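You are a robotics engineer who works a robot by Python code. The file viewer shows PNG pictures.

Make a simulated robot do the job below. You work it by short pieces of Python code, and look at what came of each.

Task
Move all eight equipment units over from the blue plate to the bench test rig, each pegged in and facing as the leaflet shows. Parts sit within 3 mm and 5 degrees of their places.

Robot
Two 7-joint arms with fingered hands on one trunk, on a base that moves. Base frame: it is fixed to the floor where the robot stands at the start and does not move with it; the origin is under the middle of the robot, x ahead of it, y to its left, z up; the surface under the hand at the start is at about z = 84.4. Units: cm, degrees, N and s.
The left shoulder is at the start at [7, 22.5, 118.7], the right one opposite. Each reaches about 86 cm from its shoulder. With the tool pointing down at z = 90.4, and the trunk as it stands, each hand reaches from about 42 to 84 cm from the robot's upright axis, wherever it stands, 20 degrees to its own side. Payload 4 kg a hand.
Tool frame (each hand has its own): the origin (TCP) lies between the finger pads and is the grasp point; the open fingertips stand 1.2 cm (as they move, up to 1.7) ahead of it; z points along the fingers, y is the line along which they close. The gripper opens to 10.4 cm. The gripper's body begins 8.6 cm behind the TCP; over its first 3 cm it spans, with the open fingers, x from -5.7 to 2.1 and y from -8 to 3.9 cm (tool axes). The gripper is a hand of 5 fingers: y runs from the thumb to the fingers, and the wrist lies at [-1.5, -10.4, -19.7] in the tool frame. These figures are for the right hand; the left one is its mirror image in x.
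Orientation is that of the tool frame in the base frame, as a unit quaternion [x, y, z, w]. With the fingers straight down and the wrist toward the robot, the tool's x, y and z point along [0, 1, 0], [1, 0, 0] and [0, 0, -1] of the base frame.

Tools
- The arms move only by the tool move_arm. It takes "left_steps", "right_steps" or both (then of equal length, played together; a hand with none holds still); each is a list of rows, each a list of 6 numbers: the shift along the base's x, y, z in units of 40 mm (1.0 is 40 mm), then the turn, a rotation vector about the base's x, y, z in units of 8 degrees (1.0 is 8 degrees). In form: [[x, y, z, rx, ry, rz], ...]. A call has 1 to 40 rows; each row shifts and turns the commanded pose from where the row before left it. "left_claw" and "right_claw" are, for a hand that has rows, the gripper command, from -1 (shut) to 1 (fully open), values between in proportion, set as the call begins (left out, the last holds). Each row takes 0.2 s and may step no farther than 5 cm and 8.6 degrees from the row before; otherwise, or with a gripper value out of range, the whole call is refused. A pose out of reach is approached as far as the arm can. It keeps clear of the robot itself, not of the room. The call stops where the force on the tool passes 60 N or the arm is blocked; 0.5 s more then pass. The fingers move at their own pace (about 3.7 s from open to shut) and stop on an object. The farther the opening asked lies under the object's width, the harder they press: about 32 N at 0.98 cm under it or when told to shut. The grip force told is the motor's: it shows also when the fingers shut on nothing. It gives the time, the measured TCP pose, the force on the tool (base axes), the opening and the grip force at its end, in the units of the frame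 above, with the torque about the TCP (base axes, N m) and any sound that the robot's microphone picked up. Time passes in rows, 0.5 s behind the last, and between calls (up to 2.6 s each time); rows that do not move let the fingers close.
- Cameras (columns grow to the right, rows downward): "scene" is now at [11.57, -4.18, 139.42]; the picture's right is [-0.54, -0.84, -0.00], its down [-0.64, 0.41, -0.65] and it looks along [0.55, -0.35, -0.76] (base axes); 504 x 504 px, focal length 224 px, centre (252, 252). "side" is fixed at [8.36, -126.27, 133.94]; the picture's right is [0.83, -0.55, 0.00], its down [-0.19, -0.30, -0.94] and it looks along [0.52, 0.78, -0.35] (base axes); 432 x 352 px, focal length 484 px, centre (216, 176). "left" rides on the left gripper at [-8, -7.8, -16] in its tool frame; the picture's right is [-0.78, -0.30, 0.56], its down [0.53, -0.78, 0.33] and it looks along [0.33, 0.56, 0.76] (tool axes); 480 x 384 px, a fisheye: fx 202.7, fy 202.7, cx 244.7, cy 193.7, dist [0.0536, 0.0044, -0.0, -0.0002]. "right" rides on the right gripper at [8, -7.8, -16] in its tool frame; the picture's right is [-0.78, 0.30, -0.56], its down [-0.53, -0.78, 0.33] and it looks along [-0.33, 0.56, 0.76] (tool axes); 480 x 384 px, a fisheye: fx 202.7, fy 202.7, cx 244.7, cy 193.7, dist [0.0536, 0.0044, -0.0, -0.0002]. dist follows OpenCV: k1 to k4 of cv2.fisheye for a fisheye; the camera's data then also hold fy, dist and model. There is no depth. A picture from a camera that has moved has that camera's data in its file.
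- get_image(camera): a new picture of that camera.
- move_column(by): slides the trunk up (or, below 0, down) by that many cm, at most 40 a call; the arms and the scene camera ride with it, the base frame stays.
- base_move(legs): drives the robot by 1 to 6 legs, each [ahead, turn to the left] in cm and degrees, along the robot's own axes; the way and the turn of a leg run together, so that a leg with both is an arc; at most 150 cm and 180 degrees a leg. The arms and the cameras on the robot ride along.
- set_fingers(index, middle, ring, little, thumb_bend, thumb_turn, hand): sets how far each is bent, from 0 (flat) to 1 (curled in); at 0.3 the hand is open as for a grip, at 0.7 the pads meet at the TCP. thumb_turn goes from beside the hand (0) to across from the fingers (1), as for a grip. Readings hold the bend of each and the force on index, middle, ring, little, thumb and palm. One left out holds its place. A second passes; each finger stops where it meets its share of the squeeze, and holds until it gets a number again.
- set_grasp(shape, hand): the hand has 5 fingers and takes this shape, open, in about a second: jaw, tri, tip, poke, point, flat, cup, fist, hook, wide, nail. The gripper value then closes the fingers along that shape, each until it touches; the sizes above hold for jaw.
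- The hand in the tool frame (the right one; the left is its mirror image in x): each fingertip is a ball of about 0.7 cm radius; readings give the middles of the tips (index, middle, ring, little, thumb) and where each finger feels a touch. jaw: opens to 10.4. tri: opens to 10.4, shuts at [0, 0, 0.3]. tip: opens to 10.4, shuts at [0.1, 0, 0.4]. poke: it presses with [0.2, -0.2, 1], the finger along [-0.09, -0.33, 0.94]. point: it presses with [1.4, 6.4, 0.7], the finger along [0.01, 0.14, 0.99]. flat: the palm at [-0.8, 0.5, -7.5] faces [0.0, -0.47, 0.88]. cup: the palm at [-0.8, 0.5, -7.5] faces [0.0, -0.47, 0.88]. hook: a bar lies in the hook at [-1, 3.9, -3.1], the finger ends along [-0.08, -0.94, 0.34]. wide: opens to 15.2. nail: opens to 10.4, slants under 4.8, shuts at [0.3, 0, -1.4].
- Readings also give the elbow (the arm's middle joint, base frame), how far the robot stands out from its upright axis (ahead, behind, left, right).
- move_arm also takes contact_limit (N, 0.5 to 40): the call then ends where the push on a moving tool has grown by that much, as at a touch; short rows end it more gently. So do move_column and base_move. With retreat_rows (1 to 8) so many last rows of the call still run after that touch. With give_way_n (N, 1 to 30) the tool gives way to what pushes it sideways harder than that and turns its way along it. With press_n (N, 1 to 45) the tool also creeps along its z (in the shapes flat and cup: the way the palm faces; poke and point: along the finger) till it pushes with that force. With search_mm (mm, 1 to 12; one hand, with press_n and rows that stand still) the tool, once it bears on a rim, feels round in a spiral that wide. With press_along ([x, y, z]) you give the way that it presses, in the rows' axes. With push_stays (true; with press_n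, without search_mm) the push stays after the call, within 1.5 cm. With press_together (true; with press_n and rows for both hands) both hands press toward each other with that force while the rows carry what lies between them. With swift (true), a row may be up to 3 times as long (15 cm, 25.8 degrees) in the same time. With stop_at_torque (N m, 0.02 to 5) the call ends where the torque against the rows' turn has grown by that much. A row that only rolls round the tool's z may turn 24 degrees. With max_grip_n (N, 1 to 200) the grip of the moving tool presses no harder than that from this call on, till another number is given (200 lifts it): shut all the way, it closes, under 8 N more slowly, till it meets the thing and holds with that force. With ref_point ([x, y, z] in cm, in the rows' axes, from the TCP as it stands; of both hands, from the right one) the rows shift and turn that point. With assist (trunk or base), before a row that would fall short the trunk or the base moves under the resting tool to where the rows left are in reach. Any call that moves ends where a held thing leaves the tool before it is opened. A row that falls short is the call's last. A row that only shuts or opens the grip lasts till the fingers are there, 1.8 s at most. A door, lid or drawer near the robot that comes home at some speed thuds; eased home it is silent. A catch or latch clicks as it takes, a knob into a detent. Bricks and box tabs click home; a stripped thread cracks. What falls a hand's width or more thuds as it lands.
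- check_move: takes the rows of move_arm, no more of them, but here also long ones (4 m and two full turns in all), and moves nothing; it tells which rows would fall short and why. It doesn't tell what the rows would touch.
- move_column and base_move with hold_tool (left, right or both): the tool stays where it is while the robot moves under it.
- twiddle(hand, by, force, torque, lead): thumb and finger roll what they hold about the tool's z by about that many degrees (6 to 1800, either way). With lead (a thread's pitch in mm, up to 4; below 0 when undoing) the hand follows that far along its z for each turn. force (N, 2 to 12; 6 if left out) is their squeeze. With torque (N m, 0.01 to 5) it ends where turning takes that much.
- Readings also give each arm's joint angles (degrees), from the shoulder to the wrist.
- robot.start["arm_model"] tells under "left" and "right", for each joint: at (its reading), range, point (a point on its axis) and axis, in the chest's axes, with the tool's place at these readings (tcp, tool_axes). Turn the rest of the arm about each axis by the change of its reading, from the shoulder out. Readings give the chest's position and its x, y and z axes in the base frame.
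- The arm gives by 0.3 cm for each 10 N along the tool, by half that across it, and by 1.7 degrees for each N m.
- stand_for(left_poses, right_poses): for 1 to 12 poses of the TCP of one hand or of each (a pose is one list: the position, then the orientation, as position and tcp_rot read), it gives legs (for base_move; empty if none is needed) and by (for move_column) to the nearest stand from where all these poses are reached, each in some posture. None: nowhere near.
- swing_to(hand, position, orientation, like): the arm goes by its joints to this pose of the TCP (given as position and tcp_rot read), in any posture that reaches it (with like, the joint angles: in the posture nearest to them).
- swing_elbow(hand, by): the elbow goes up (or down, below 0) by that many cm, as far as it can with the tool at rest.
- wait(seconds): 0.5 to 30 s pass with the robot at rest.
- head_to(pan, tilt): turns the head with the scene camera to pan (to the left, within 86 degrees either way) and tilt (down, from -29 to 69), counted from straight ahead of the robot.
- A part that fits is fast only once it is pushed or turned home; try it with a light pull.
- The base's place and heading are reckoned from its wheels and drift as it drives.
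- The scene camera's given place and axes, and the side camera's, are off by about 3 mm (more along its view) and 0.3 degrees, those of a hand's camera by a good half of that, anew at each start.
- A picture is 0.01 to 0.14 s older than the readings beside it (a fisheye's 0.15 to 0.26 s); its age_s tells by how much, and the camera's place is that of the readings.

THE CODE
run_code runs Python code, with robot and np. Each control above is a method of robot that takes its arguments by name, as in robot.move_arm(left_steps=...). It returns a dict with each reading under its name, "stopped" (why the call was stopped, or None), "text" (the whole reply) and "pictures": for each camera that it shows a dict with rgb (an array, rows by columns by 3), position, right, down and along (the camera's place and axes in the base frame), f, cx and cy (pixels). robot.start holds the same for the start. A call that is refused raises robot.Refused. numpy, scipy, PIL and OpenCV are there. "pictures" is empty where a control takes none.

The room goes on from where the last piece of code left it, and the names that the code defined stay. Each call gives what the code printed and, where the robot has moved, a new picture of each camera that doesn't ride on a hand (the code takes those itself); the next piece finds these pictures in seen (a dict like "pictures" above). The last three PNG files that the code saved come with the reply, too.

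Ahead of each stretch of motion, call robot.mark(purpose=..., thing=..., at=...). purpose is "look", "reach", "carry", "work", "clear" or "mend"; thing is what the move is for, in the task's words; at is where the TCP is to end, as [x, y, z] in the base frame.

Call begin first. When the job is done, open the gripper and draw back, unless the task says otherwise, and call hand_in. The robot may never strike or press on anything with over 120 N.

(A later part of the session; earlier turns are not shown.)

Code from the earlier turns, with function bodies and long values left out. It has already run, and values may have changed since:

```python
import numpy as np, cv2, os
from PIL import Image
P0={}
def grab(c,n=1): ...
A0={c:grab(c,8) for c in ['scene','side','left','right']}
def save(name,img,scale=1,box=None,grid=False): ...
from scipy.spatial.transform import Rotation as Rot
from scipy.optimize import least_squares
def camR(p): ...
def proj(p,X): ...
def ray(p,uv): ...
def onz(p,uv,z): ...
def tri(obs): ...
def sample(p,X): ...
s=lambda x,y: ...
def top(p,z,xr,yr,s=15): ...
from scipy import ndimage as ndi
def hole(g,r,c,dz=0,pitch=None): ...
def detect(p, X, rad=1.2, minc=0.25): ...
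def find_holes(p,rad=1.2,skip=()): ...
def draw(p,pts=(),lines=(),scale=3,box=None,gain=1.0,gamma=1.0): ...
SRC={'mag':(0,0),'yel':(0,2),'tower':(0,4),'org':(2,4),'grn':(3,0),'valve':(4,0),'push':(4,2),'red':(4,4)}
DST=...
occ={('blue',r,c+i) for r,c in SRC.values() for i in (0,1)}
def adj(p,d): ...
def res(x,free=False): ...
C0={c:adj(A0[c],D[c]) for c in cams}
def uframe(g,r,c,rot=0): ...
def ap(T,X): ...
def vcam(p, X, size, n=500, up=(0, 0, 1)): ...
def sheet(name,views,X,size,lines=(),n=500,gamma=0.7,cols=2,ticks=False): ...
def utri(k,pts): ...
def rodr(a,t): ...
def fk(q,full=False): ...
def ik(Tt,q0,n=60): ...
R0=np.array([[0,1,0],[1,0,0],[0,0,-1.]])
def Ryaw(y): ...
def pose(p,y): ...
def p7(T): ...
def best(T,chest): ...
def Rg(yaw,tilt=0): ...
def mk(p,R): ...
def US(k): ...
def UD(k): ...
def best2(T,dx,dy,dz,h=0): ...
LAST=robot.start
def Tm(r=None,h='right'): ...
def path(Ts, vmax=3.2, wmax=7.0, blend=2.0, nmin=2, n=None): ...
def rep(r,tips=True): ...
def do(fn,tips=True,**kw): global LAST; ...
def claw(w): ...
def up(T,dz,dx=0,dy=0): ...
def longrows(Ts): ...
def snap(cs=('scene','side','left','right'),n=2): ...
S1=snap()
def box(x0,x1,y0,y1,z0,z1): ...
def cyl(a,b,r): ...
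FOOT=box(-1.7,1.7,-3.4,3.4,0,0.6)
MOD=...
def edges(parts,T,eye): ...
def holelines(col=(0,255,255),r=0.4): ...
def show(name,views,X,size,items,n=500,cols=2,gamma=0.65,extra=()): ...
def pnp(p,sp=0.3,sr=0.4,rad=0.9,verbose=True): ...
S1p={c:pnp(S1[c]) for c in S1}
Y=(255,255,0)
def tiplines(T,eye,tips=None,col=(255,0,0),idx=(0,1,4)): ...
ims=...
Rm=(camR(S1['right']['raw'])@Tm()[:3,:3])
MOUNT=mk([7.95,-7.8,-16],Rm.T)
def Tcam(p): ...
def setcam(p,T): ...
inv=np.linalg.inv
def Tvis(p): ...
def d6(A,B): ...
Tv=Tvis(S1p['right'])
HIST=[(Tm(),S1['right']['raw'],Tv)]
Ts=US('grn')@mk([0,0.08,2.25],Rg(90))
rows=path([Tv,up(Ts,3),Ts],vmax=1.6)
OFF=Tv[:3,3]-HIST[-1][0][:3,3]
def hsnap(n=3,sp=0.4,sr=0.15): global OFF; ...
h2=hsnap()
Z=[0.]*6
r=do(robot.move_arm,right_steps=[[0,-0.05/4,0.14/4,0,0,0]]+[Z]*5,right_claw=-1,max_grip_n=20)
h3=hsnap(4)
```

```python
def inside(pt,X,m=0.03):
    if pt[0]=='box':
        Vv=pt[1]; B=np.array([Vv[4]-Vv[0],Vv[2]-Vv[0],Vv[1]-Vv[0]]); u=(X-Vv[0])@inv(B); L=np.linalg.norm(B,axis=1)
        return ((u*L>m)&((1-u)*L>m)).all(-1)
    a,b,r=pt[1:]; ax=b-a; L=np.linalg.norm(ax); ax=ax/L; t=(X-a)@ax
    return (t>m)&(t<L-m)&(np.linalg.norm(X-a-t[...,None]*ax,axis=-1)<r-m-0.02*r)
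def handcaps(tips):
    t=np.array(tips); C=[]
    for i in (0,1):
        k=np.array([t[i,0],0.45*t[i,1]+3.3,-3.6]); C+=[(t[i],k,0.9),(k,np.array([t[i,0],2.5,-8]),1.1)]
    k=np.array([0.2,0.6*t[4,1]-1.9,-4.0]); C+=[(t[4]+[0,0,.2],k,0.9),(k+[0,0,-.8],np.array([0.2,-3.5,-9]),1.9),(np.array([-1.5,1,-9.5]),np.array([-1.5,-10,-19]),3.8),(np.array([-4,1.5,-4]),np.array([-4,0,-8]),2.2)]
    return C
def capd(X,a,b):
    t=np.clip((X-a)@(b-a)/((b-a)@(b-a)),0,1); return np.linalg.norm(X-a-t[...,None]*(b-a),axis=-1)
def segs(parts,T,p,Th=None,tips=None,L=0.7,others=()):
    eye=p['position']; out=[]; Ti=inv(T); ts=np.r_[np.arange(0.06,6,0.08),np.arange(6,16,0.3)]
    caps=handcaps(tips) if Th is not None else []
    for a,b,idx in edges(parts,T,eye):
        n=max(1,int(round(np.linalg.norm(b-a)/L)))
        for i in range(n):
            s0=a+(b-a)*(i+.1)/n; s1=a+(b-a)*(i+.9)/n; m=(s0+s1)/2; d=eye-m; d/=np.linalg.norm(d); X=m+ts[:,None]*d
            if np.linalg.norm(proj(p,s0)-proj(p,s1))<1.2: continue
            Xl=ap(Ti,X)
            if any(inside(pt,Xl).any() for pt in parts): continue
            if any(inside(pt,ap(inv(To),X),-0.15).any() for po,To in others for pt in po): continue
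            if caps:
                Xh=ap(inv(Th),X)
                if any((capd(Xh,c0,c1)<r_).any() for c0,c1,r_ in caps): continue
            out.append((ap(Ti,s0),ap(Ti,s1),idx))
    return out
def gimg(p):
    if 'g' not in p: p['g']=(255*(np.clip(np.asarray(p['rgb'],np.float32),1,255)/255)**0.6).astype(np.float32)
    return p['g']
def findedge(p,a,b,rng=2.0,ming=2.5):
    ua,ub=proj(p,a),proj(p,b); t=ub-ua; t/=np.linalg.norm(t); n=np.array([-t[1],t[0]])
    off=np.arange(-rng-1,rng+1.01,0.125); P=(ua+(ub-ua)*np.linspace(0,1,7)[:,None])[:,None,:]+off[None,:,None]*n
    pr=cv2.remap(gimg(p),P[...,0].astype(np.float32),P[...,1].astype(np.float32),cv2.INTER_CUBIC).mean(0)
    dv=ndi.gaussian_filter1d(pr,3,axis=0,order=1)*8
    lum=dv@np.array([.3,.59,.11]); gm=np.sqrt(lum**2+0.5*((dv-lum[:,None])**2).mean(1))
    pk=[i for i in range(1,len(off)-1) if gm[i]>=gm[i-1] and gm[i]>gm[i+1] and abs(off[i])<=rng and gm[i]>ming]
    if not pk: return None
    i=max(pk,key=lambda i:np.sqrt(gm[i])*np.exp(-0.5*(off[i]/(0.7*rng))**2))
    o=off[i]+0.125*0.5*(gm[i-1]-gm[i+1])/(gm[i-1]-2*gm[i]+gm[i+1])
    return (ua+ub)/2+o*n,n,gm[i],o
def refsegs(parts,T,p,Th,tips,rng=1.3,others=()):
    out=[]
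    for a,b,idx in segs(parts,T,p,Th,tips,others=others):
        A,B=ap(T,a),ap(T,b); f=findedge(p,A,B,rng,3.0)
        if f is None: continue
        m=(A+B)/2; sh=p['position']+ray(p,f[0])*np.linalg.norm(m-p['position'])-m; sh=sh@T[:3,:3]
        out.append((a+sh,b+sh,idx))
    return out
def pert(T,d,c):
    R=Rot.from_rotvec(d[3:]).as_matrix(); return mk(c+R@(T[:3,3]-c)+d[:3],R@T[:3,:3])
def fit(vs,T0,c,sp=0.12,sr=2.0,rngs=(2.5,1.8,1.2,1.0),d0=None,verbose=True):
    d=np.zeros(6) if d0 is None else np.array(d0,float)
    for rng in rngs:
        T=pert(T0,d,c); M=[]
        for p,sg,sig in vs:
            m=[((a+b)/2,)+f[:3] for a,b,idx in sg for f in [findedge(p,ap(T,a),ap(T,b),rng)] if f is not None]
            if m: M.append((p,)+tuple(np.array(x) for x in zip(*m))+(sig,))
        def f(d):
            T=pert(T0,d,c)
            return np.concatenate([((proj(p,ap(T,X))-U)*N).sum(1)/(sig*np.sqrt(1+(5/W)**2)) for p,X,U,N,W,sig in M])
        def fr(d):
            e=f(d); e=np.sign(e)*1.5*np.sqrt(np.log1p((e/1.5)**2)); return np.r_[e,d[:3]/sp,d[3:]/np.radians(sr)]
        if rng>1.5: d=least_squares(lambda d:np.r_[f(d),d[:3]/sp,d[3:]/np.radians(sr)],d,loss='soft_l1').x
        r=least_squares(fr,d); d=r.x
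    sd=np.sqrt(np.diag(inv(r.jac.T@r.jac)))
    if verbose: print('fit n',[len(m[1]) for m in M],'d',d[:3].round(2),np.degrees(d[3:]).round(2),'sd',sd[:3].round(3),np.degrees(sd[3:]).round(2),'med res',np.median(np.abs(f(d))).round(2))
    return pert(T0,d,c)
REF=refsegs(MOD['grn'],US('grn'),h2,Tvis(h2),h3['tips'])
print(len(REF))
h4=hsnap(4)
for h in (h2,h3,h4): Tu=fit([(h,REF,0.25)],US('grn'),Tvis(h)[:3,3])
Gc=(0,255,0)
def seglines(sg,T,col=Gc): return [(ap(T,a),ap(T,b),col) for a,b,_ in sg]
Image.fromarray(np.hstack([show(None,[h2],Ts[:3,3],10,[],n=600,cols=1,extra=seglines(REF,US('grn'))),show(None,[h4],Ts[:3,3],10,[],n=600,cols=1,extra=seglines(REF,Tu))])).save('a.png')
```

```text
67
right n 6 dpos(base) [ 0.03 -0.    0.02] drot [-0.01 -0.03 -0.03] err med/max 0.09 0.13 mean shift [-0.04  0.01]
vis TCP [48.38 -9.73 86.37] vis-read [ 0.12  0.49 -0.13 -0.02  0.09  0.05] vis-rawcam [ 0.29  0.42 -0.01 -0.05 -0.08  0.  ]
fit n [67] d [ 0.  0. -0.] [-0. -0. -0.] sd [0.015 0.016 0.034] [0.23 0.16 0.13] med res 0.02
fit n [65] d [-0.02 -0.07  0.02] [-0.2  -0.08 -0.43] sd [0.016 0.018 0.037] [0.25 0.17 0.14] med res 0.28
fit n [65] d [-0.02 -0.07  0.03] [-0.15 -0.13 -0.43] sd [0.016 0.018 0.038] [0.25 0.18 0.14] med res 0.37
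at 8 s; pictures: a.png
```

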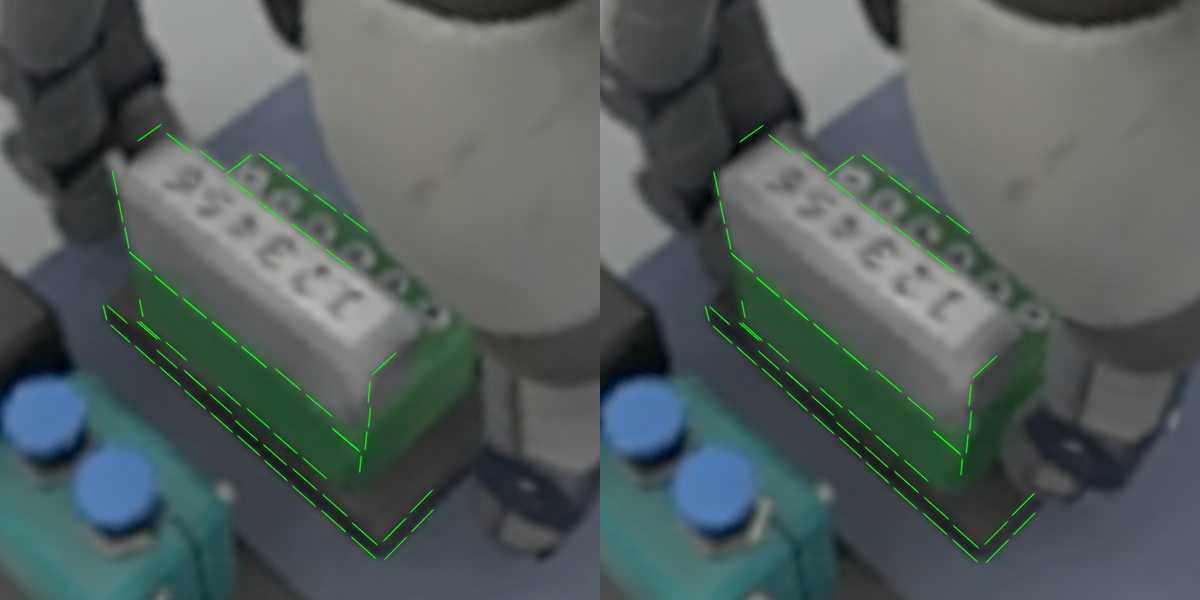

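```python
Td=UD('grn')@inv(US('grn'))@Tvis(h4)
robot.mark(purpose='carry',thing='green terminal block unit',at=Td[:3,3].tolist())
r=do(robot.move_arm,right_steps=[Z,Z]+[[0,0,z/4,0,0,0] for z in (0.2,0.4,0.5,0.6,0.7,0.6)])
h5=hsnap(3)
Tu5=fit([(h5,REF,0.3)],Tvis(h5)@inv(Tvis(h4))@Tu,Tvis(h5)[:3,3])
print('unit vs src',d6(US('grn'),Tu5))
S=snap(('scene','side'))
Image.fromarray(np.hstack([show(None,[h5],Tvis(h5)[:3,3],11,[],n=500,cols=1,extra=seglines(REF,Tu5)),show(None,[S['scene'],S['side']],Tvis(h5)[:3,3],13,[],n=500)])).save('a.png')
```

```text
t 10.4 stop None | p [ 48.13 -10.34  89.59] yaw,ry,rx [87.82  0.   -0.  ] | F [0.4, -0.1, -0.9] M [0.02, -0.04, 0.02] | w 4.41 g 20.3 [9.5, 9.5, 0.0, 0.0, 19.1, 0.0]
   tips [[0.9, 2.97, 0.4], [-0.88, 3.02, 0.42], [-2.53, -0.46, -6.6], [-3.74, -0.5, -6.99], [0.01, -3.08, 0.24]] bend [0.52, 0.52, 1.0, 1.0, 0.55, 1.0] q [42.2, 34.0, -40.5, 102.4, 78.7, -83.7, -40.4] chest [-0.01, -0.02, 118.63]
    ['right_touch: [[0.9, 2.56, 0.41], [-0.76, 2.58, 0.41], -, -, [0.0, -2.69, 0.29]]', "right joints allow a turn about the tool's z of: [110.0, -150.0]"]
right n 6 dpos(base) [ 0.09  0.09 -0.33] drot [-0.02  0.03  0.02] err med/max 0.05 0.07 mean shift [ 0.14 -0.1 ]
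vis TCP [48.31 -9.76 89.12] vis-read [ 0.18  0.58 -0.47 -0.02  0.07  0.03] vis-rawcam [ 0.26  0.43 -0.28  0.03 -0.1  -0.11]
fit n [67] d [0.01 0.02 0.  ] [0.52 0.09 0.49] sd [0.019 0.021 0.043] [0.29 0.22 0.17] med res 0.44
unit vs src [-0.07 -0.07  2.78  0.37 -0.05  0.03]
at 10 s; pictures: scene, side, a.png
```

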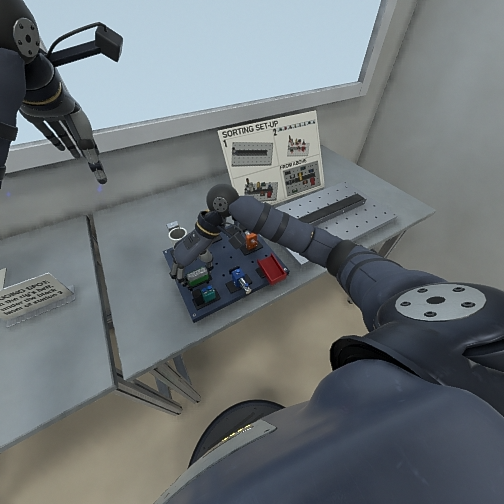

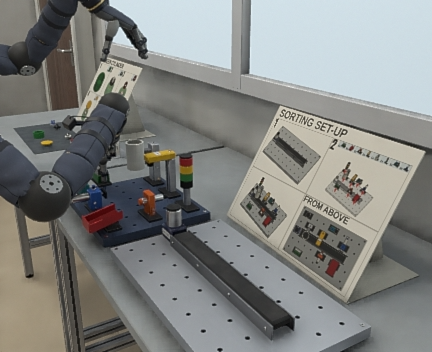

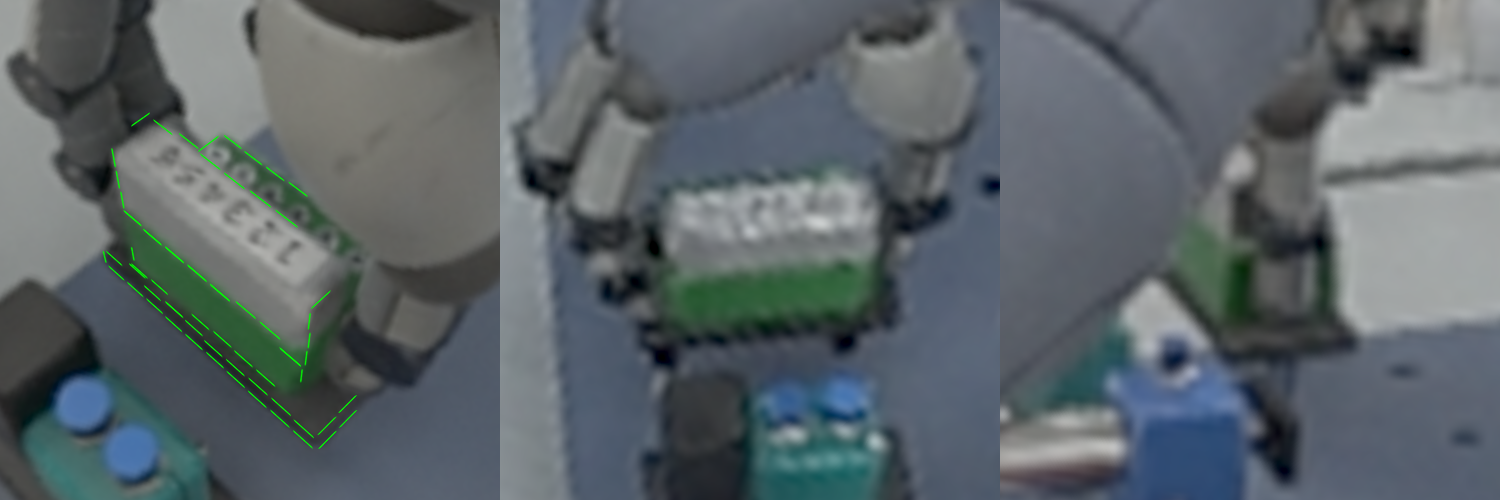

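```python
def yawof(T): return Rot.from_matrix(T[:3,:3]@R0.T).as_euler('zyx',degrees=True)[0]
def rz(T,a,p=None):
    return mk(T[:3,3] if p is None else p,Rot.from_euler('z',a,degrees=True).as_matrix()@T[:3,:3])
Tv=Tvis(h5); HU=inv(Tv)@Tu5
Td=UD('grn')@inv(HU); zc=84.35+2.1+9.3
W=[Tv,up(Tv,5),rz(Tv,-15,[46.5,-12.5,zc]),rz(Tv,-95,[44.5,-33,zc]),rz(Td,8,[42.1,-49,zc-1.5]),up(Td,5),up(Td,2.8)]
rows=path(W,wmax=7.8); print(len(rows),np.abs(rows).max(0))
c=robot.check_move(right_steps=rows); print(c['text'])
if c['text'].startswith('every row'):
    r=do(robot.move_arm,right_steps=rows); print(r['right_elbow'])
    occ-={('blue',3,0),('blue',3,1)}
    OFF=np.array([0.2,0.4,-0.1])
    h6=hsnap(3)
    Tu6=fit([(h6,REF,0.3)],Tvis(h6)@HU,Tvis(h6)[:3,3])
    print('unit vs dst',d6(UD('grn'),Tu6))
    S=snap(('scene','side')); S={c:pnp(S[c]) for c in S}
    PEGS=[cyl([0,y,0],[0,y,-1.5],0.3) for y in (-2.5,2.5)]
    Image.fromarray(np.hstack([show(None,[h6],Tu6[:3,3],13,[],n=500,cols=1,extra=seglines(REF,Tu6)+holelines()),show(None,[S['scene'],S['side']],Tu6[:3,3],13,[],n=500)])).save('a.png')
    _=show('b.png',[S['scene'],S['side']],Tu6[:3,3],13,[(MOD['grn']+PEGS,Tu6,Y)],n=600)
```

```text
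28 [0.224 0.487 0.539 0.004 0.003 0.95 ]
every row is in reach
right fingertips at the last pose, as now bent (base frame): [[42.4, -53.9, 89.1], [40.7, -53.9, 89.1], [39.1, -50.5, 96.1], [37.9, -50.3, 96.5], [41.7, -47.8, 89.2]]
t 16.5 stop None | p [ 41.36 -51.05  89.41] yaw,ry,rx [-92.29   0.22   0.58] | F [0.8, -1.1, -0.5] M [0.0, 0.05, 0.01] | w 4.29 g 19.9 [9.6, 9.6, 0.1, 0.0, 19.4, 0.0]
   tips [[0.9, 2.97, 0.4], [-0.88, 3.02, 0.42], [-2.53, -0.46, -6.6], [-3.74, -0.5, -6.99], [0.09, -3.1, 0.23]] bend [0.52, 0.52, 1.0, 1.0, 0.55, 1.0] q [17.3, 71.2, -22.4, 112.1, 38.8, -110.0, 113.3] chest [0.06, -0.2, 118.64]
    ['right_touch: [[0.91, 2.6, 0.4], [-0.84, 2.63, 0.41], -, -, [0.13, -2.54, 0.35]]', "right joints allow a turn about the tool's z of: [60.0, -360.0]"]
[12.07, -53.6, 108.28]
right n 33 dpos(base) [-0.15 -0.22  0.18] drot [0.08 0.06 0.17] err med/max 0.09 0.35 mean shift [0.13 0.53]
vis TCP [ 41.45 -50.92  89.49] vis-read [ 0.09  0.13  0.08 -0.16 -0.12  0.02] vis-rawcam [-0.27  0.04  0.24 -0.14 -0.02 -0.23]
fit n [56] d [-0.03 -0.05 -0.07] [-0.05 -0.39 -0.84] sd [0.022 0.028 0.048] [0.35 0.24 0.19] med res 0.61
unit vs dst [-0.42 -0.5   3.08 -0.02 -0.17 -0.93]
scene n 22 dpos(base) [ 0.07  0.01 -0.02] drot [-0.02  0.03 -0.01] err med/max 0.06 0.19 mean shift [-0.   -0.01]
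side n 22 dpos(base) [ 0.03 -0.03  0.03] drot [-0.01 -0.03  0.  ] err med/max 0.07 0.13 mean shift [ 0. -0.]
at 16 s; pictures: scene, side, a.png, b.png
```

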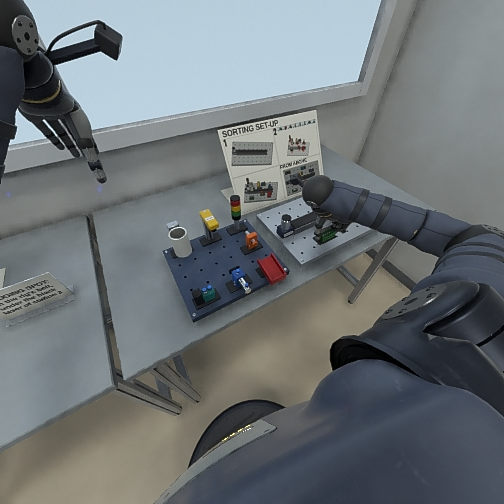

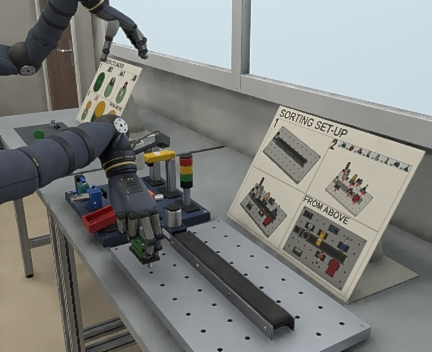

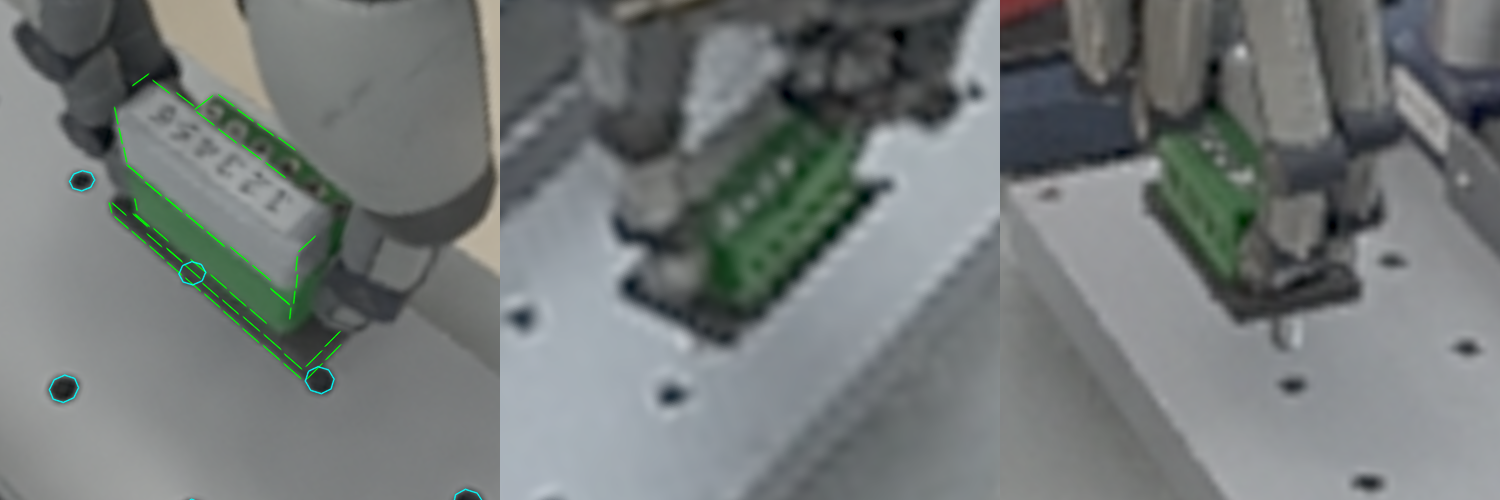

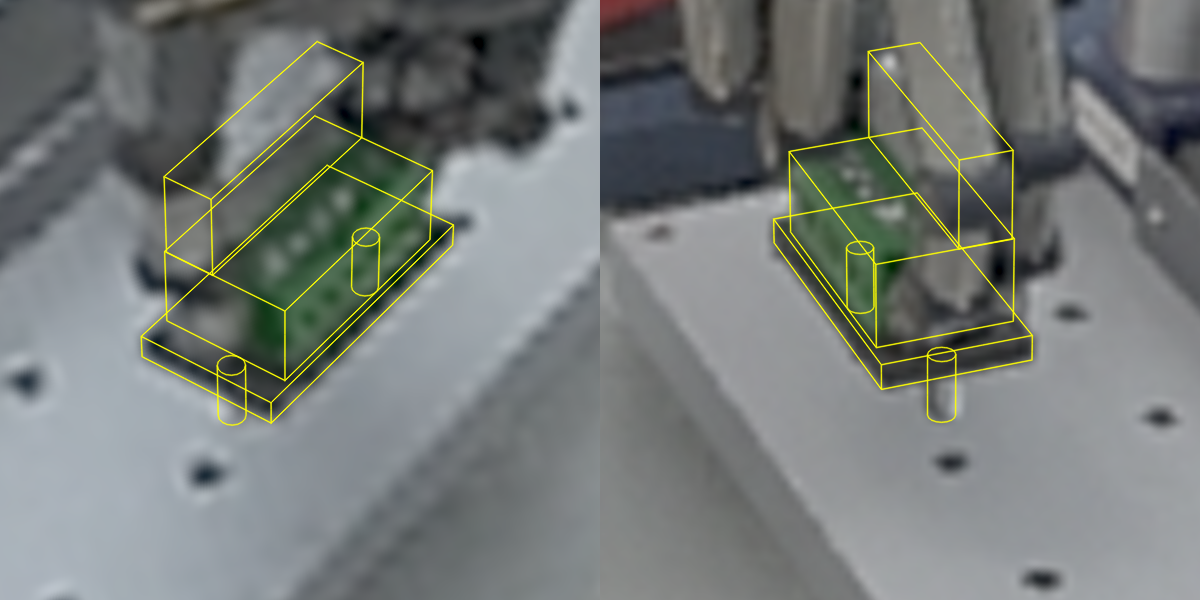

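```python
PLACED=[]; HELD='grn'
def others(k): return [(MOD[j],UD(j) if j in PLACED else US(j)) for j in MOD if j!=k]
def measure(k,target=None,name='a.png',size=13,zc=0.5,sp=0.12,sr=2.0,cs=('scene','side'),rngs=(2.5,1.8,1.2,1.0)):
    global HU,hh,SS,Tu
    hh=hsnap(3); Tv=Tvis(hh); SS=snap(cs); SS={c:pnp(SS[c],verbose=False) for c in SS}
    T0=Tv@HU; target=UD(k) if target is None else target
    T1=fit([(hh,REF,0.3)],T0,Tv[:3,3],sp,sr,rngs=rngs)
    dd=np.r_[ap(T1@inv(T0),Tv[:3,3])-Tv[:3,3],Rot.from_matrix(T1[:3,:3]@T0[:3,:3].T).as_rotvec()]
    vs=[(hh,REF,0.3)]+[(SS[c],segs(MOD[k]+PEGS,T1,SS[c],Tv,hh['tips'],L=1.0,others=others(k)),0.4) for c in SS]
    Tu=fit(vs,T0,Tv[:3,3],sp,sr,rngs=(1.6,1.2,1.0),d0=dd)
    print('hand only: unit vs target',d6(target,T1),'\nall views: unit vs target',d6(target,Tu))
    print('peg tips vs holes',(ap(Tu,[[0,2.5,-1.5],[0,-2.5,-1.5]])-ap(target,[[0,2.5,0],[0,-2.5,0]])).round(2).tolist())
    HU=inv(Tv)@Tu; X=ap(Tu,[0,0,zc])
    if name: Image.fromarray(np.hstack([show(None,[hh],X,size,[],n=480,cols=1,extra=seglines(REF,Tu)+holelines()),show(None,[SS[c] for c in cs],X,size,[(MOD[k]+PEGS,Tu,Y)],n=480,cols=len(cs))])).save(name)
    return Tu
Tu=measure('grn',name=None)
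Tv=Tvis(hh); Tt=up(UD('grn'),1.9)@inv(HU); print(d6(Tv,Tt))
r=do(robot.move_arm,right_steps=path([Tv,Tt],vmax=1.2,nmin=3))
Tu=measure('grn')
```

```text
right n 32 dpos(base) [-0.03  0.05 -0.01] drot [0.08 0.06 0.17] err med/max 0.08 0.37 mean shift [0.04 0.09]
vis TCP [ 41.45 -50.92  89.49] vis-read [ 0.09  0.13  0.08 -0.16 -0.11  0.02] vis-rawcam [-0.27  0.04  0.24 -0.15 -0.01 -0.23]
fit n [56] d [-0.02 -0.04 -0.06] [ 0.02 -0.41 -0.86] sd [0.021 0.027 0.047] [0.34 0.24 0.19] med res 0.59
fit n [56, 50, 36] d [ 0.   -0.02 -0.01] [ 0.43 -0.22 -0.85] sd [0.008 0.015 0.016] [0.31 0.21 0.16] med res 0.69
hand only: unit vs target [-0.42 -0.5   3.09  0.05 -0.18 -0.95] 
all views: unit vs target [-0.4  -0.46  3.15  0.46  0.01 -0.94]
peg tips vs holes [[-0.44, -0.44, 1.63], [-0.36, -0.45, 1.67]]
[ 0.4   0.47 -1.24 -0.46 -0.01  0.94]
t 17.5 stop None | p [ 41.94 -50.33  88.2 ] yaw,ry,rx [-91.37   0.23  -0.11] | F [-0.9, 0.0, -1.0] M [-0.01, -0.02, 0.02] | w 4.29 g 20.4 [9.7, 9.5, 0.0, 0.0, 19.4, 0.1]
   tips [[0.9, 2.97, 0.4], [-0.88, 3.02, 0.42], [-2.53, -0.46, -6.6], [-3.74, -0.5, -6.99], [0.09, -3.1, 0.23]] bend [0.52, 0.52, 1.0, 1.0, 0.55, 1.0] q [18.1, 69.0, -24.4, 111.3, 35.9, -109.8, 112.9] chest [0.07, -0.2, 118.64]
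    ['right_touch: [[0.91, 2.6, 0.39], [-0.75, 2.59, 0.38], -, -, [0.11, -2.62, 0.3]]', "right joints allow a turn about the tool's z of: [60.0, -360.0]"]
right n 33 dpos(base) [-0.15 -0.17  0.01] drot [ 0.01 -0.17  0.06] err med/max 0.11 0.46 mean shift [0.08 0.14]
vis TCP [ 41.96 -50.37  88.25] vis-read [ 0.02 -0.04  0.05  0.08 -0.24  0.13] vis-rawcam [-0.12 -0.07  0.33  0.04 -0.1  -0.11]
fit n [58] d [-0.01 -0.   -0.03] [-0.28 -0.02 -0.06] sd [0.019 0.023 0.044] [0.3  0.24 0.18] med res 0.65
fit n [59, 48, 28] d [0.   0.   0.01] [-0.26  0.14  0.05] sd [0.008 0.014 0.016] [0.28 0.21 0.16] med res 0.65
hand only: unit vs target [ 0.1   0.06  1.88 -0.27 -0.13  0.03] 
all views: unit vs target [ 0.11  0.07  1.91 -0.25  0.03  0.14]
peg tips vs holes [[0.12, 0.07, 0.42], [0.1, 0.07, 0.4]]
at 18 s; pictures: scene, side, a.png
```

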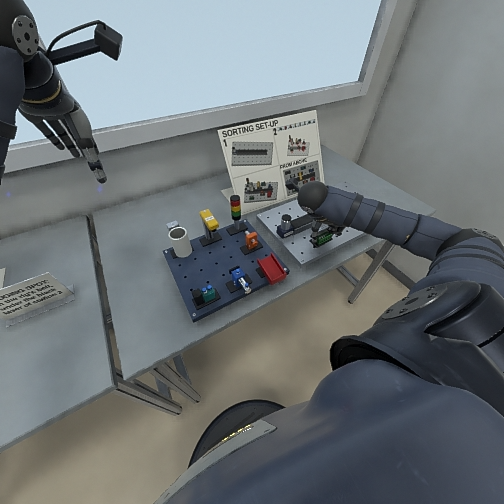

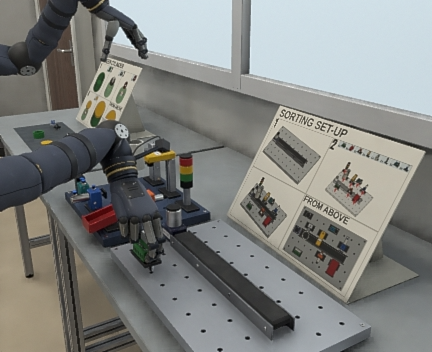

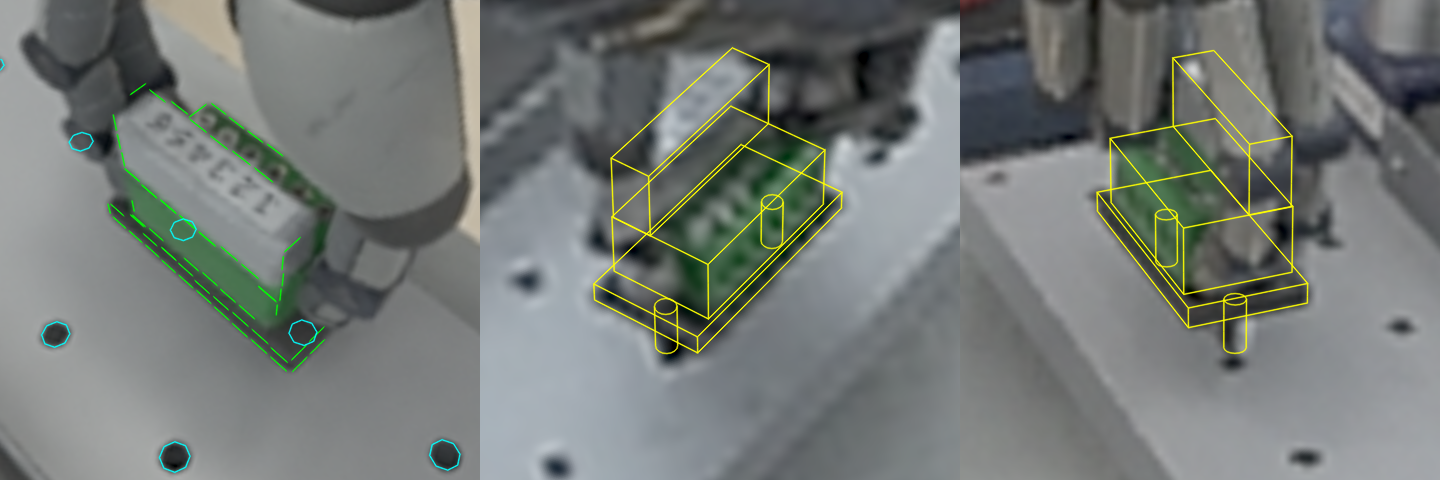

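```python
def insert(k,limit=6,over=0.3,gain=1.0,rot=False):
    e=ap(Tu,[0,0,-1.5])-UD(k)[:3,3]; h=e[2]+1.5+over
    w=-d6(UD(k),Tu)[3:] if rot else np.zeros(3)
    lever=ap(Tu,[0,0,-1.5])-Tvis(hh)[:3,3]; e=e+np.cross(np.radians(w),lever)
    z0=max(0.0,min(e[2]-0.3,1.2)); rows=[[-gain*e[0]/8,-gain*e[1]/8,-z0/8]+list(w/16)]*2
    n=int(np.ceil((h-z0)/0.27)); rows+=[[0,0,-(h-z0)/n/4,0,0,0]]*n
    return do(robot.move_arm,right_steps=[list(map(float,r)) for r in rows],contact_limit=limit)
r=insert('grn')
Tu=measure('grn')
```

```text
t 20.3 stop stopped in row 10 (right hand): the force on the tool changed by as much as was asked; the commanded pose now lies on the row's line, as far along as the tool got | p [ 41.86 -50.51  86.44] yaw,ry,rx [-91.38   0.11   0.  ] | F [0.3, 0.2, 1.2] M [0.05, -0.01, 0.04] | w 4.28 g 19.6 [10.1, 9.2, 0.1, 0.1, 19.7, 0.0]
   tips [[0.9, 2.97, 0.4], [-0.94, 3.04, 0.41], [-2.53, -0.46, -6.6], [-3.74, -0.5, -6.99], [-0.03, -3.11, 0.35]] bend [0.52, 0.52, 1.0, 1.0, 0.55, 1.0] q [16.3, 68.4, -24.9, 110.3, 34.6, -107.6, 113.7] chest [0.02, -0.17, 118.63]
    ['right_touch: [[0.94, 2.66, 0.38], [-0.89, 2.59, 0.47], -, -, [0.05, -2.56, 0.3]]', "right joints allow a turn about the tool's z of: [60.0, -360.0]", "stopped in row 10 (right hand): the force on the tool changed by as much as was asked; the commanded pose now lies on the row's line, as far along as the tool got"]
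right n 31 dpos(base) [-0.08  0.05 -0.09] drot [ 0.03 -0.15  0.05] err med/max 0.1 0.4 mean shift [ 0.02 -0.18]
vis TCP [ 41.85 -50.49  86.37] vis-read [-0.01  0.02 -0.07  0.05 -0.16  0.07] vis-rawcam [-0.11  0.01  0.23  0.01 -0.15 -0.01]
fit n [61] d [-0.05  0.01 -0.  ] [ 0.09 -1.05  0.19] sd [0.02  0.022 0.045] [0.29 0.23 0.18] med res 0.5
fit n [61, 45, 30] d [-0.03  0.03  0.05] [ 0.15 -0.82  0.2 ] sd [0.008 0.013 0.016] [0.27 0.21 0.16] med res 0.6
hand only: unit vs target [-0.01 -0.03  0.03 -0.07 -1.06  0.26] 
all views: unit vs target [ 0.01 -0.01  0.08 -0.01 -0.83  0.28]
peg tips vs holes [[0.04, -0.01, -1.42], [0.02, -0.01, -1.42]]
at 20 s; pictures: scene, side, a.png
```

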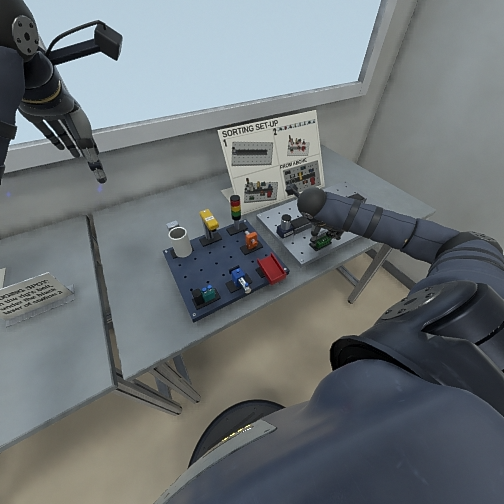

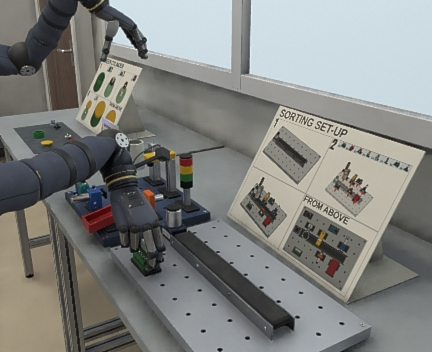

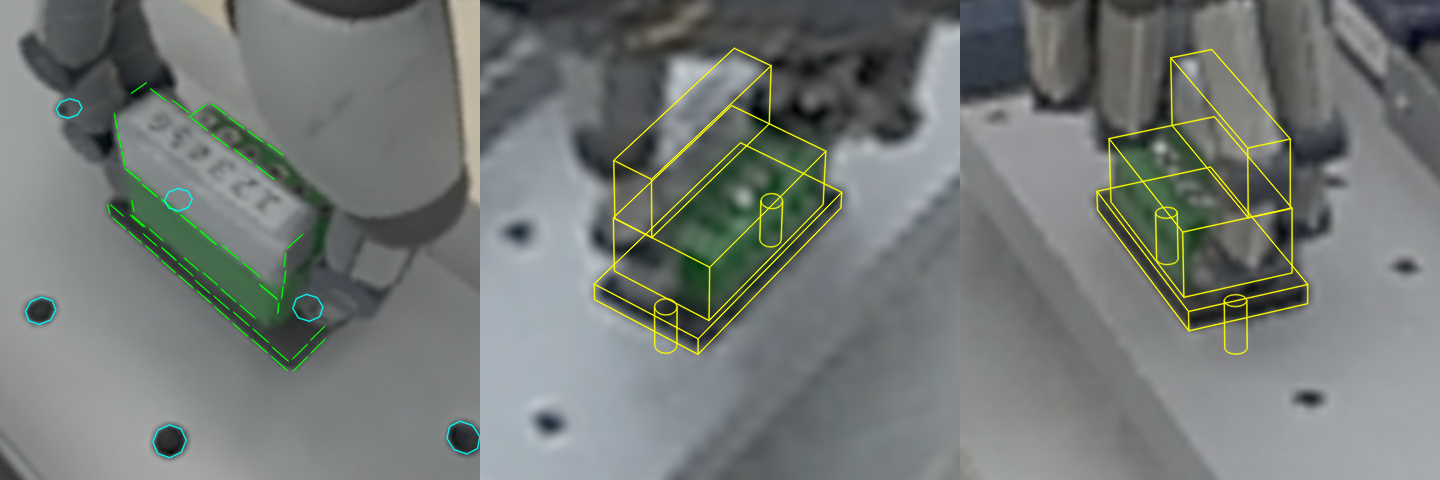

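```python
NAME={'grn':'green terminal block unit','valve':'teal valve unit','org':'orange sensor unit','push':'blue pusher unit','red':'red chute unit','yel':'yellow gantry sensor unit','mag':'white magazine unit','tower':'signal tower unit'}
robot.mark(purpose='work',thing=NAME['grn'],at=Tm()[:3,3].tolist())
r=do(robot.move_arm,right_steps=[Z]*2,press_n=10,tips=False)
robot.mark(purpose='clear',thing=NAME['grn'],at=up(Tm(),8)[:3,3].tolist())
r=do(robot.move_arm,right_steps=[Z],right_claw=claw(7.9))
h=hsnap(3); T_=fit([(h,REF,0.3)],UD('grn'),UD('grn')[:3,3]); print(d6(UD('grn'),T_))
SS=snap(('scene','side')); SS={c:pnp(SS[c],verbose=False) for c in SS}
_=show('a.png',[h,SS['scene'],SS['side']],UD('grn')[:3,3],14,[(MOD['grn'],UD('grn'),Y)],n=480,cols=3)
```

```text
t 20.9 stop None | p [ 41.88 -50.5   86.4 ] yaw,ry,rx [-91.38   0.    -0.23] | F [0.9, -0.1, 8.3] M [-0.01, 0.0, 0.02] | w 4.32 g 20.4 [10.6, 10.4, 0.0, 0.0, 19.8, 0.1]
    ['left_mean force: [0.22, 0.0, 0.29]', 'right_mean force: [-0.43, 0.2, 5.03]', 'right_touch: [[0.89, 2.65, 0.43], [-0.87, 2.55, 0.39], -, -, [-0.05, -2.58, 0.35]]', "right joints allow a turn about the tool's z of: [60.0, -220.0]"]
t 23.7 stop None | p [ 42.02 -50.55  86.35] yaw,ry,rx [-91.38   0.    -0.23] | F [-0.1, -0.4, -0.2] M [0.02, 0.01, 0.0] | w 8.0 g 0.1 [0.0, 0.1, 0.0, 0.0, 0.1, 0.0]
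   tips [[0.91, 4.71, 0.41], [-0.85, 4.68, 0.41], [-2.54, -0.87, -5.71], [-3.69, -0.81, -6.21], [0.06, -4.83, 0.31]] bend [0.39, 0.39, 0.96, 0.97, 0.39, 0.99] q [16.2, 68.3, -24.9, 110.3, 34.3, -107.6, 113.8] chest [0.06, -0.04, 118.56]
    ['left_mean force: [0.06, 0.03, 0.13]', 'right_mean force: [-0.05, 0.09, 0.25]', "right joints allow a turn about the tool's z of: [60.0, -360.0]"]
right n 31 dpos(base) [-0.17  0.01  0.14] drot [ 0.04 -0.15  0.1 ] err med/max 0.09 0.35 mean shift [0.09 0.16]
vis TCP [ 41.92 -50.51  86.38] vis-read [-0.1   0.04  0.03  0.05 -0.26  0.07] vis-rawcam [-0.28  0.06  0.26 -0.03 -0.11 -0.07]
fit n [60] d [-0.01 -0.08 -0.02] [-0.2  -1.05  0.09] sd [0.02  0.03  0.052] [0.3  0.26 0.18] med res 0.62
[-0.01 -0.08 -0.02 -0.2  -1.05  0.09]
at 24 s; pictures: scene, side, a.png
```

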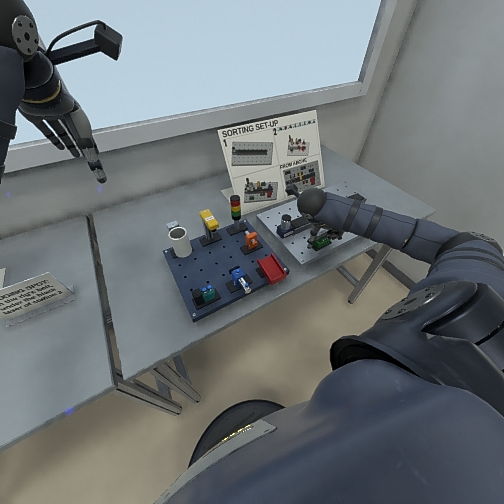

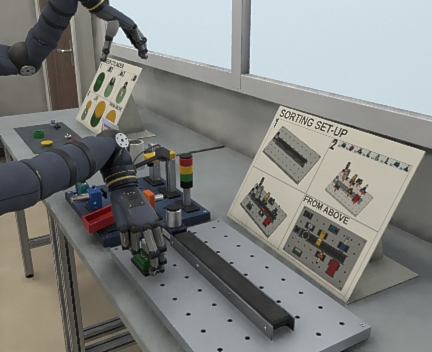

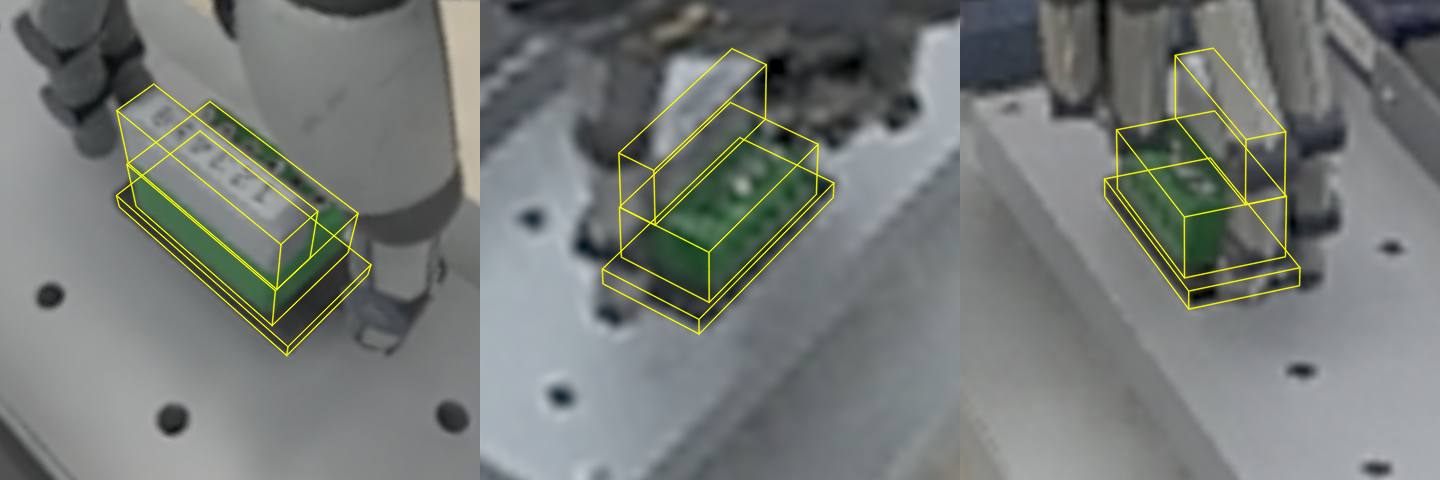

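```python
def placed(k):
    global occ
    PLACED.append(k); r,c,_=DST[k]; occ|={('rig',r,c),('rig',r,c+1)}; r,c=SRC[k]; occ-={('blue',r,c),('blue',r,c+1)}
placed('grn')
def go(W,claw_=None,**kw):
    rows=path(W,**{'wmax':7.8,**kw}); c=robot.check_move(right_steps=rows)
    if not c['text'].startswith('every row'): print(c['text']); raise RuntimeError('not in reach')
    a={} if claw_ is None else {'right_claw':claw(claw_)}
    print(len(rows),'rows'); return do(robot.move_arm,right_steps=rows,**a)
def rep(r,tips=True):
    T=Tm(r); e=Rot.from_matrix(T[:3,:3]@R0.T).as_euler('zyx',degrees=True)
    print('t',r['clock'],'stop',(r['stopped'] or '')[:90],'| p',T[:3,3],'yaw,ry,rx',e.round(2),'| F',r['right_wrist_force'],'M',r['right_moment'],'| w',r['right_gripper_width'],'g',r['right_grip_force'],r['right_finger forces'])
    if tips: print('   tips',[r['right_fingertips'][i] for i in (0,1,4)],'q',r['right_joint angles'],'elbow',r['right_elbow'],'chest',r['chest position'])
    extra=[l for l in r['text'].split('\n') if l.split(':')[0] not in robot.start and not l.startswith(('left_mean','right joints allow','stopped in'))]
    if extra: print('   ',extra)
k='valve'; Tv=Tvis(h); Ts=US(k)@mk([0,0.25,2.75],Rg(90)); Th=up(Ts,2.5,-0.25,-0.35); zc=84.35+10.5
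robot.mark(purpose='reach',thing=NAME[k],at=Ts[:3,3].tolist())
r=go([Tv,up(Tv,5.5),rz(Tv,15,[42.3,-47.5,zc]),rz(Tv,90,[44,-31,zc]),rz(Th,-12,[43.2,-12,zc]),up(Th,3),Th])
OFF=np.array([0.2,0.4,-0.1]); h1=hsnap(3); print('to grasp',d6(Tvis(h1),Ts))
_=show('a.png',[h1],Ts[:3,3],16,[(MOD[k],US(k),Y)],n=600,cols=1,extra=tiplines(Tvis(h1),h1['position'])+holelines())
```

```text
28 rows
t 29.8 stop  | p [43.15 -9.99 89.2 ] yaw,ry,rx [88.28 -0.34 -0.23] | F [0.6, 1.2, 0.9] M [-0.02, 0.03, -0.03] | w 8.0 g 0.0 [0.0, 0.0, 0.0, 0.0, 0.0, 0.1]
   tips [[0.91, 4.71, 0.41], [-0.85, 4.68, 0.41], [0.06, -4.83, 0.31]] q [41.6, 41.4, -46.5, 113.5, 80.3, -77.4, -33.9] elbow [25.25, -43.04, 100.25] chest [0.07, -0.01, 118.56]
right n 7 dpos(base) [ 0.12 -0.02  0.09] drot [ 0.05 -0.03  0.01] err med/max 0.12 0.24 mean shift [-0.17  0.  ]
vis TCP [43.43 -9.58 89.18] vis-read [ 0.28  0.41 -0.02  0.07  0.09  0.08] vis-rawcam [ 0.19  0.28  0.1  -0.02 -0.02 -0.02]
to grasp [-0.07  0.07 -2.09  0.17  0.25 -0.44]
at 30 s; pictures: scene, side, a.png
```

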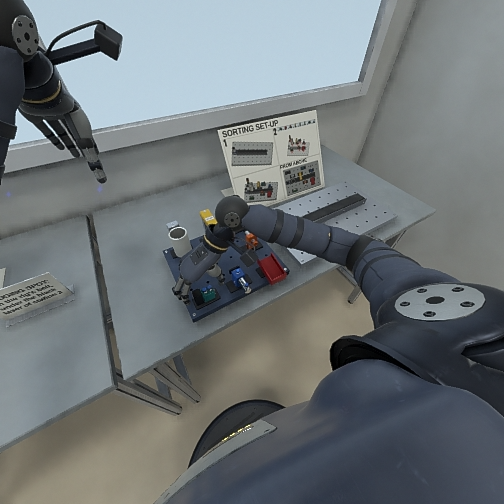

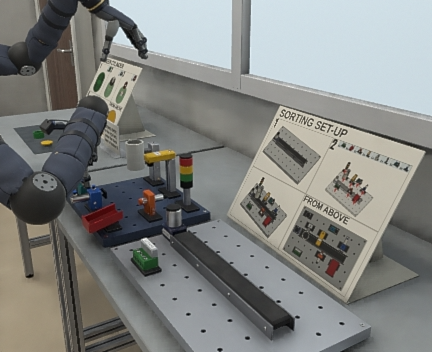

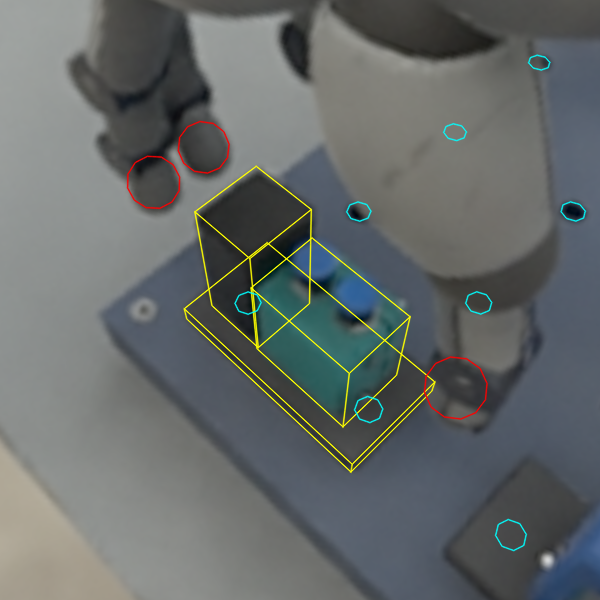

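```python
MOD['valve']=[FOOT,box(-1.0,1.0,.9,2.85,.6,5.0),box(-1.1,1.1,-2.5,.9,.6,3.8),cyl([0,-1.6,4.7],[0,-1.6,5.15],.58),cyl([0,-.1,4.7],[0,-.1,5.15],.58)]
Ts=US(k)@mk([0,0.22,2.75],Rg(90))
r=do(robot.move_arm,right_steps=path([Tvis(h1),Ts],vmax=1.3,nmin=3),tips=False)
h2=hsnap(4); e=d6(Tvis(h2),Ts); print('to grasp',e)
assert np.abs(e[:2]).max()<0.25
r=do(robot.move_arm,right_steps=[[e[0]/4,e[1]/4,0,0,0,0]]+[Z]*7,right_claw=-1,max_grip_n=20)
h3=hsnap(3)
REF=refsegs(MOD[k],US(k),h2,Tvis(h2),h3['tips'],others=others(k))
Tu=fit([(h3,REF,0.3)],US(k),Tvis(h3)[:3,3]); HU=inv(Tvis(h3))@Tu
Image.fromarray(np.hstack([show(None,[h2],Ts[:3,3],11,[],n=500,cols=1,extra=seglines(REF,US(k))),show(None,[h3],Ts[:3,3],11,[],n=500,cols=1,extra=seglines(REF,Tu))])).save('a.png')
```

```text
t 30.8 stop  | p [42.95 -9.79 86.93] yaw,ry,rx [87.71  0.11  0.  ] | F [0.2, 0.7, -0.2] M [0.02, 0.01, -0.02] | w 8.0 g 0.0 [0.1, 0.0, 0.0, 0.0, 0.0, 0.1]
right n 7 dpos(base) [ 0.1  -0.02  0.25] drot [ 0.02 -0.01  0.03] err med/max 0.08 0.14 mean shift [-0.34  0.03]
vis TCP [43.33 -9.37 87.18] vis-read [0.38 0.42 0.25 0.1  0.01 0.03] vis-rawcam [ 0.25  0.31  0.32 -0.07  0.05 -0.04]
to grasp [ 0.04 -0.17 -0.08 -0.1  -0.13  0.19]
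t 32.9 stop  | p [43.02 -9.89 87.04] yaw,ry,rx [87.71  0.11  0.  ] | F [-0.3, 0.0, -0.1] M [0.0, 0.02, 0.02] | w 5.02 g 20.2 [6.2, 6.5, 0.0, 0.0, 12.0, 0.0]
   tips [[0.94, 3.32, 0.38], [-0.91, 3.42, 0.39], [0.05, -2.93, 0.22]] q [39.1, 41.5, -47.3, 112.3, 78.8, -75.0, -35.5] elbow [24.25, -43.35, 99.36] chest [0.07, 0.01, 118.56]
    ['right_mean force: [0.08, 0.82, 0.04]', 'right_touch: [[0.88, 3.0, 0.4], [-0.98, 2.98, 0.44], -, -, [0.05, -2.44, 0.28]]']
right n 7 dpos(base) [-0.11 -0.11 -0.41] drot [-0.01 -0.    0.07] err med/max 0.07 0.14 mean shift [0.57 0.11]
vis TCP [43.27 -9.55 86.88] vis-read [ 0.25  0.34 -0.16  0.09  0.05  0.05] vis-rawcam [ 0.23  0.27  0.07 -0.06  0.01 -0.16]
fit n [78] d [ 0.01 -0.03 -0.01] [0.1  0.24 0.21] sd [0.019 0.02  0.041] [0.23 0.2  0.21] med res 0.38
at 33 s; pictures: scene, side, a.png
```

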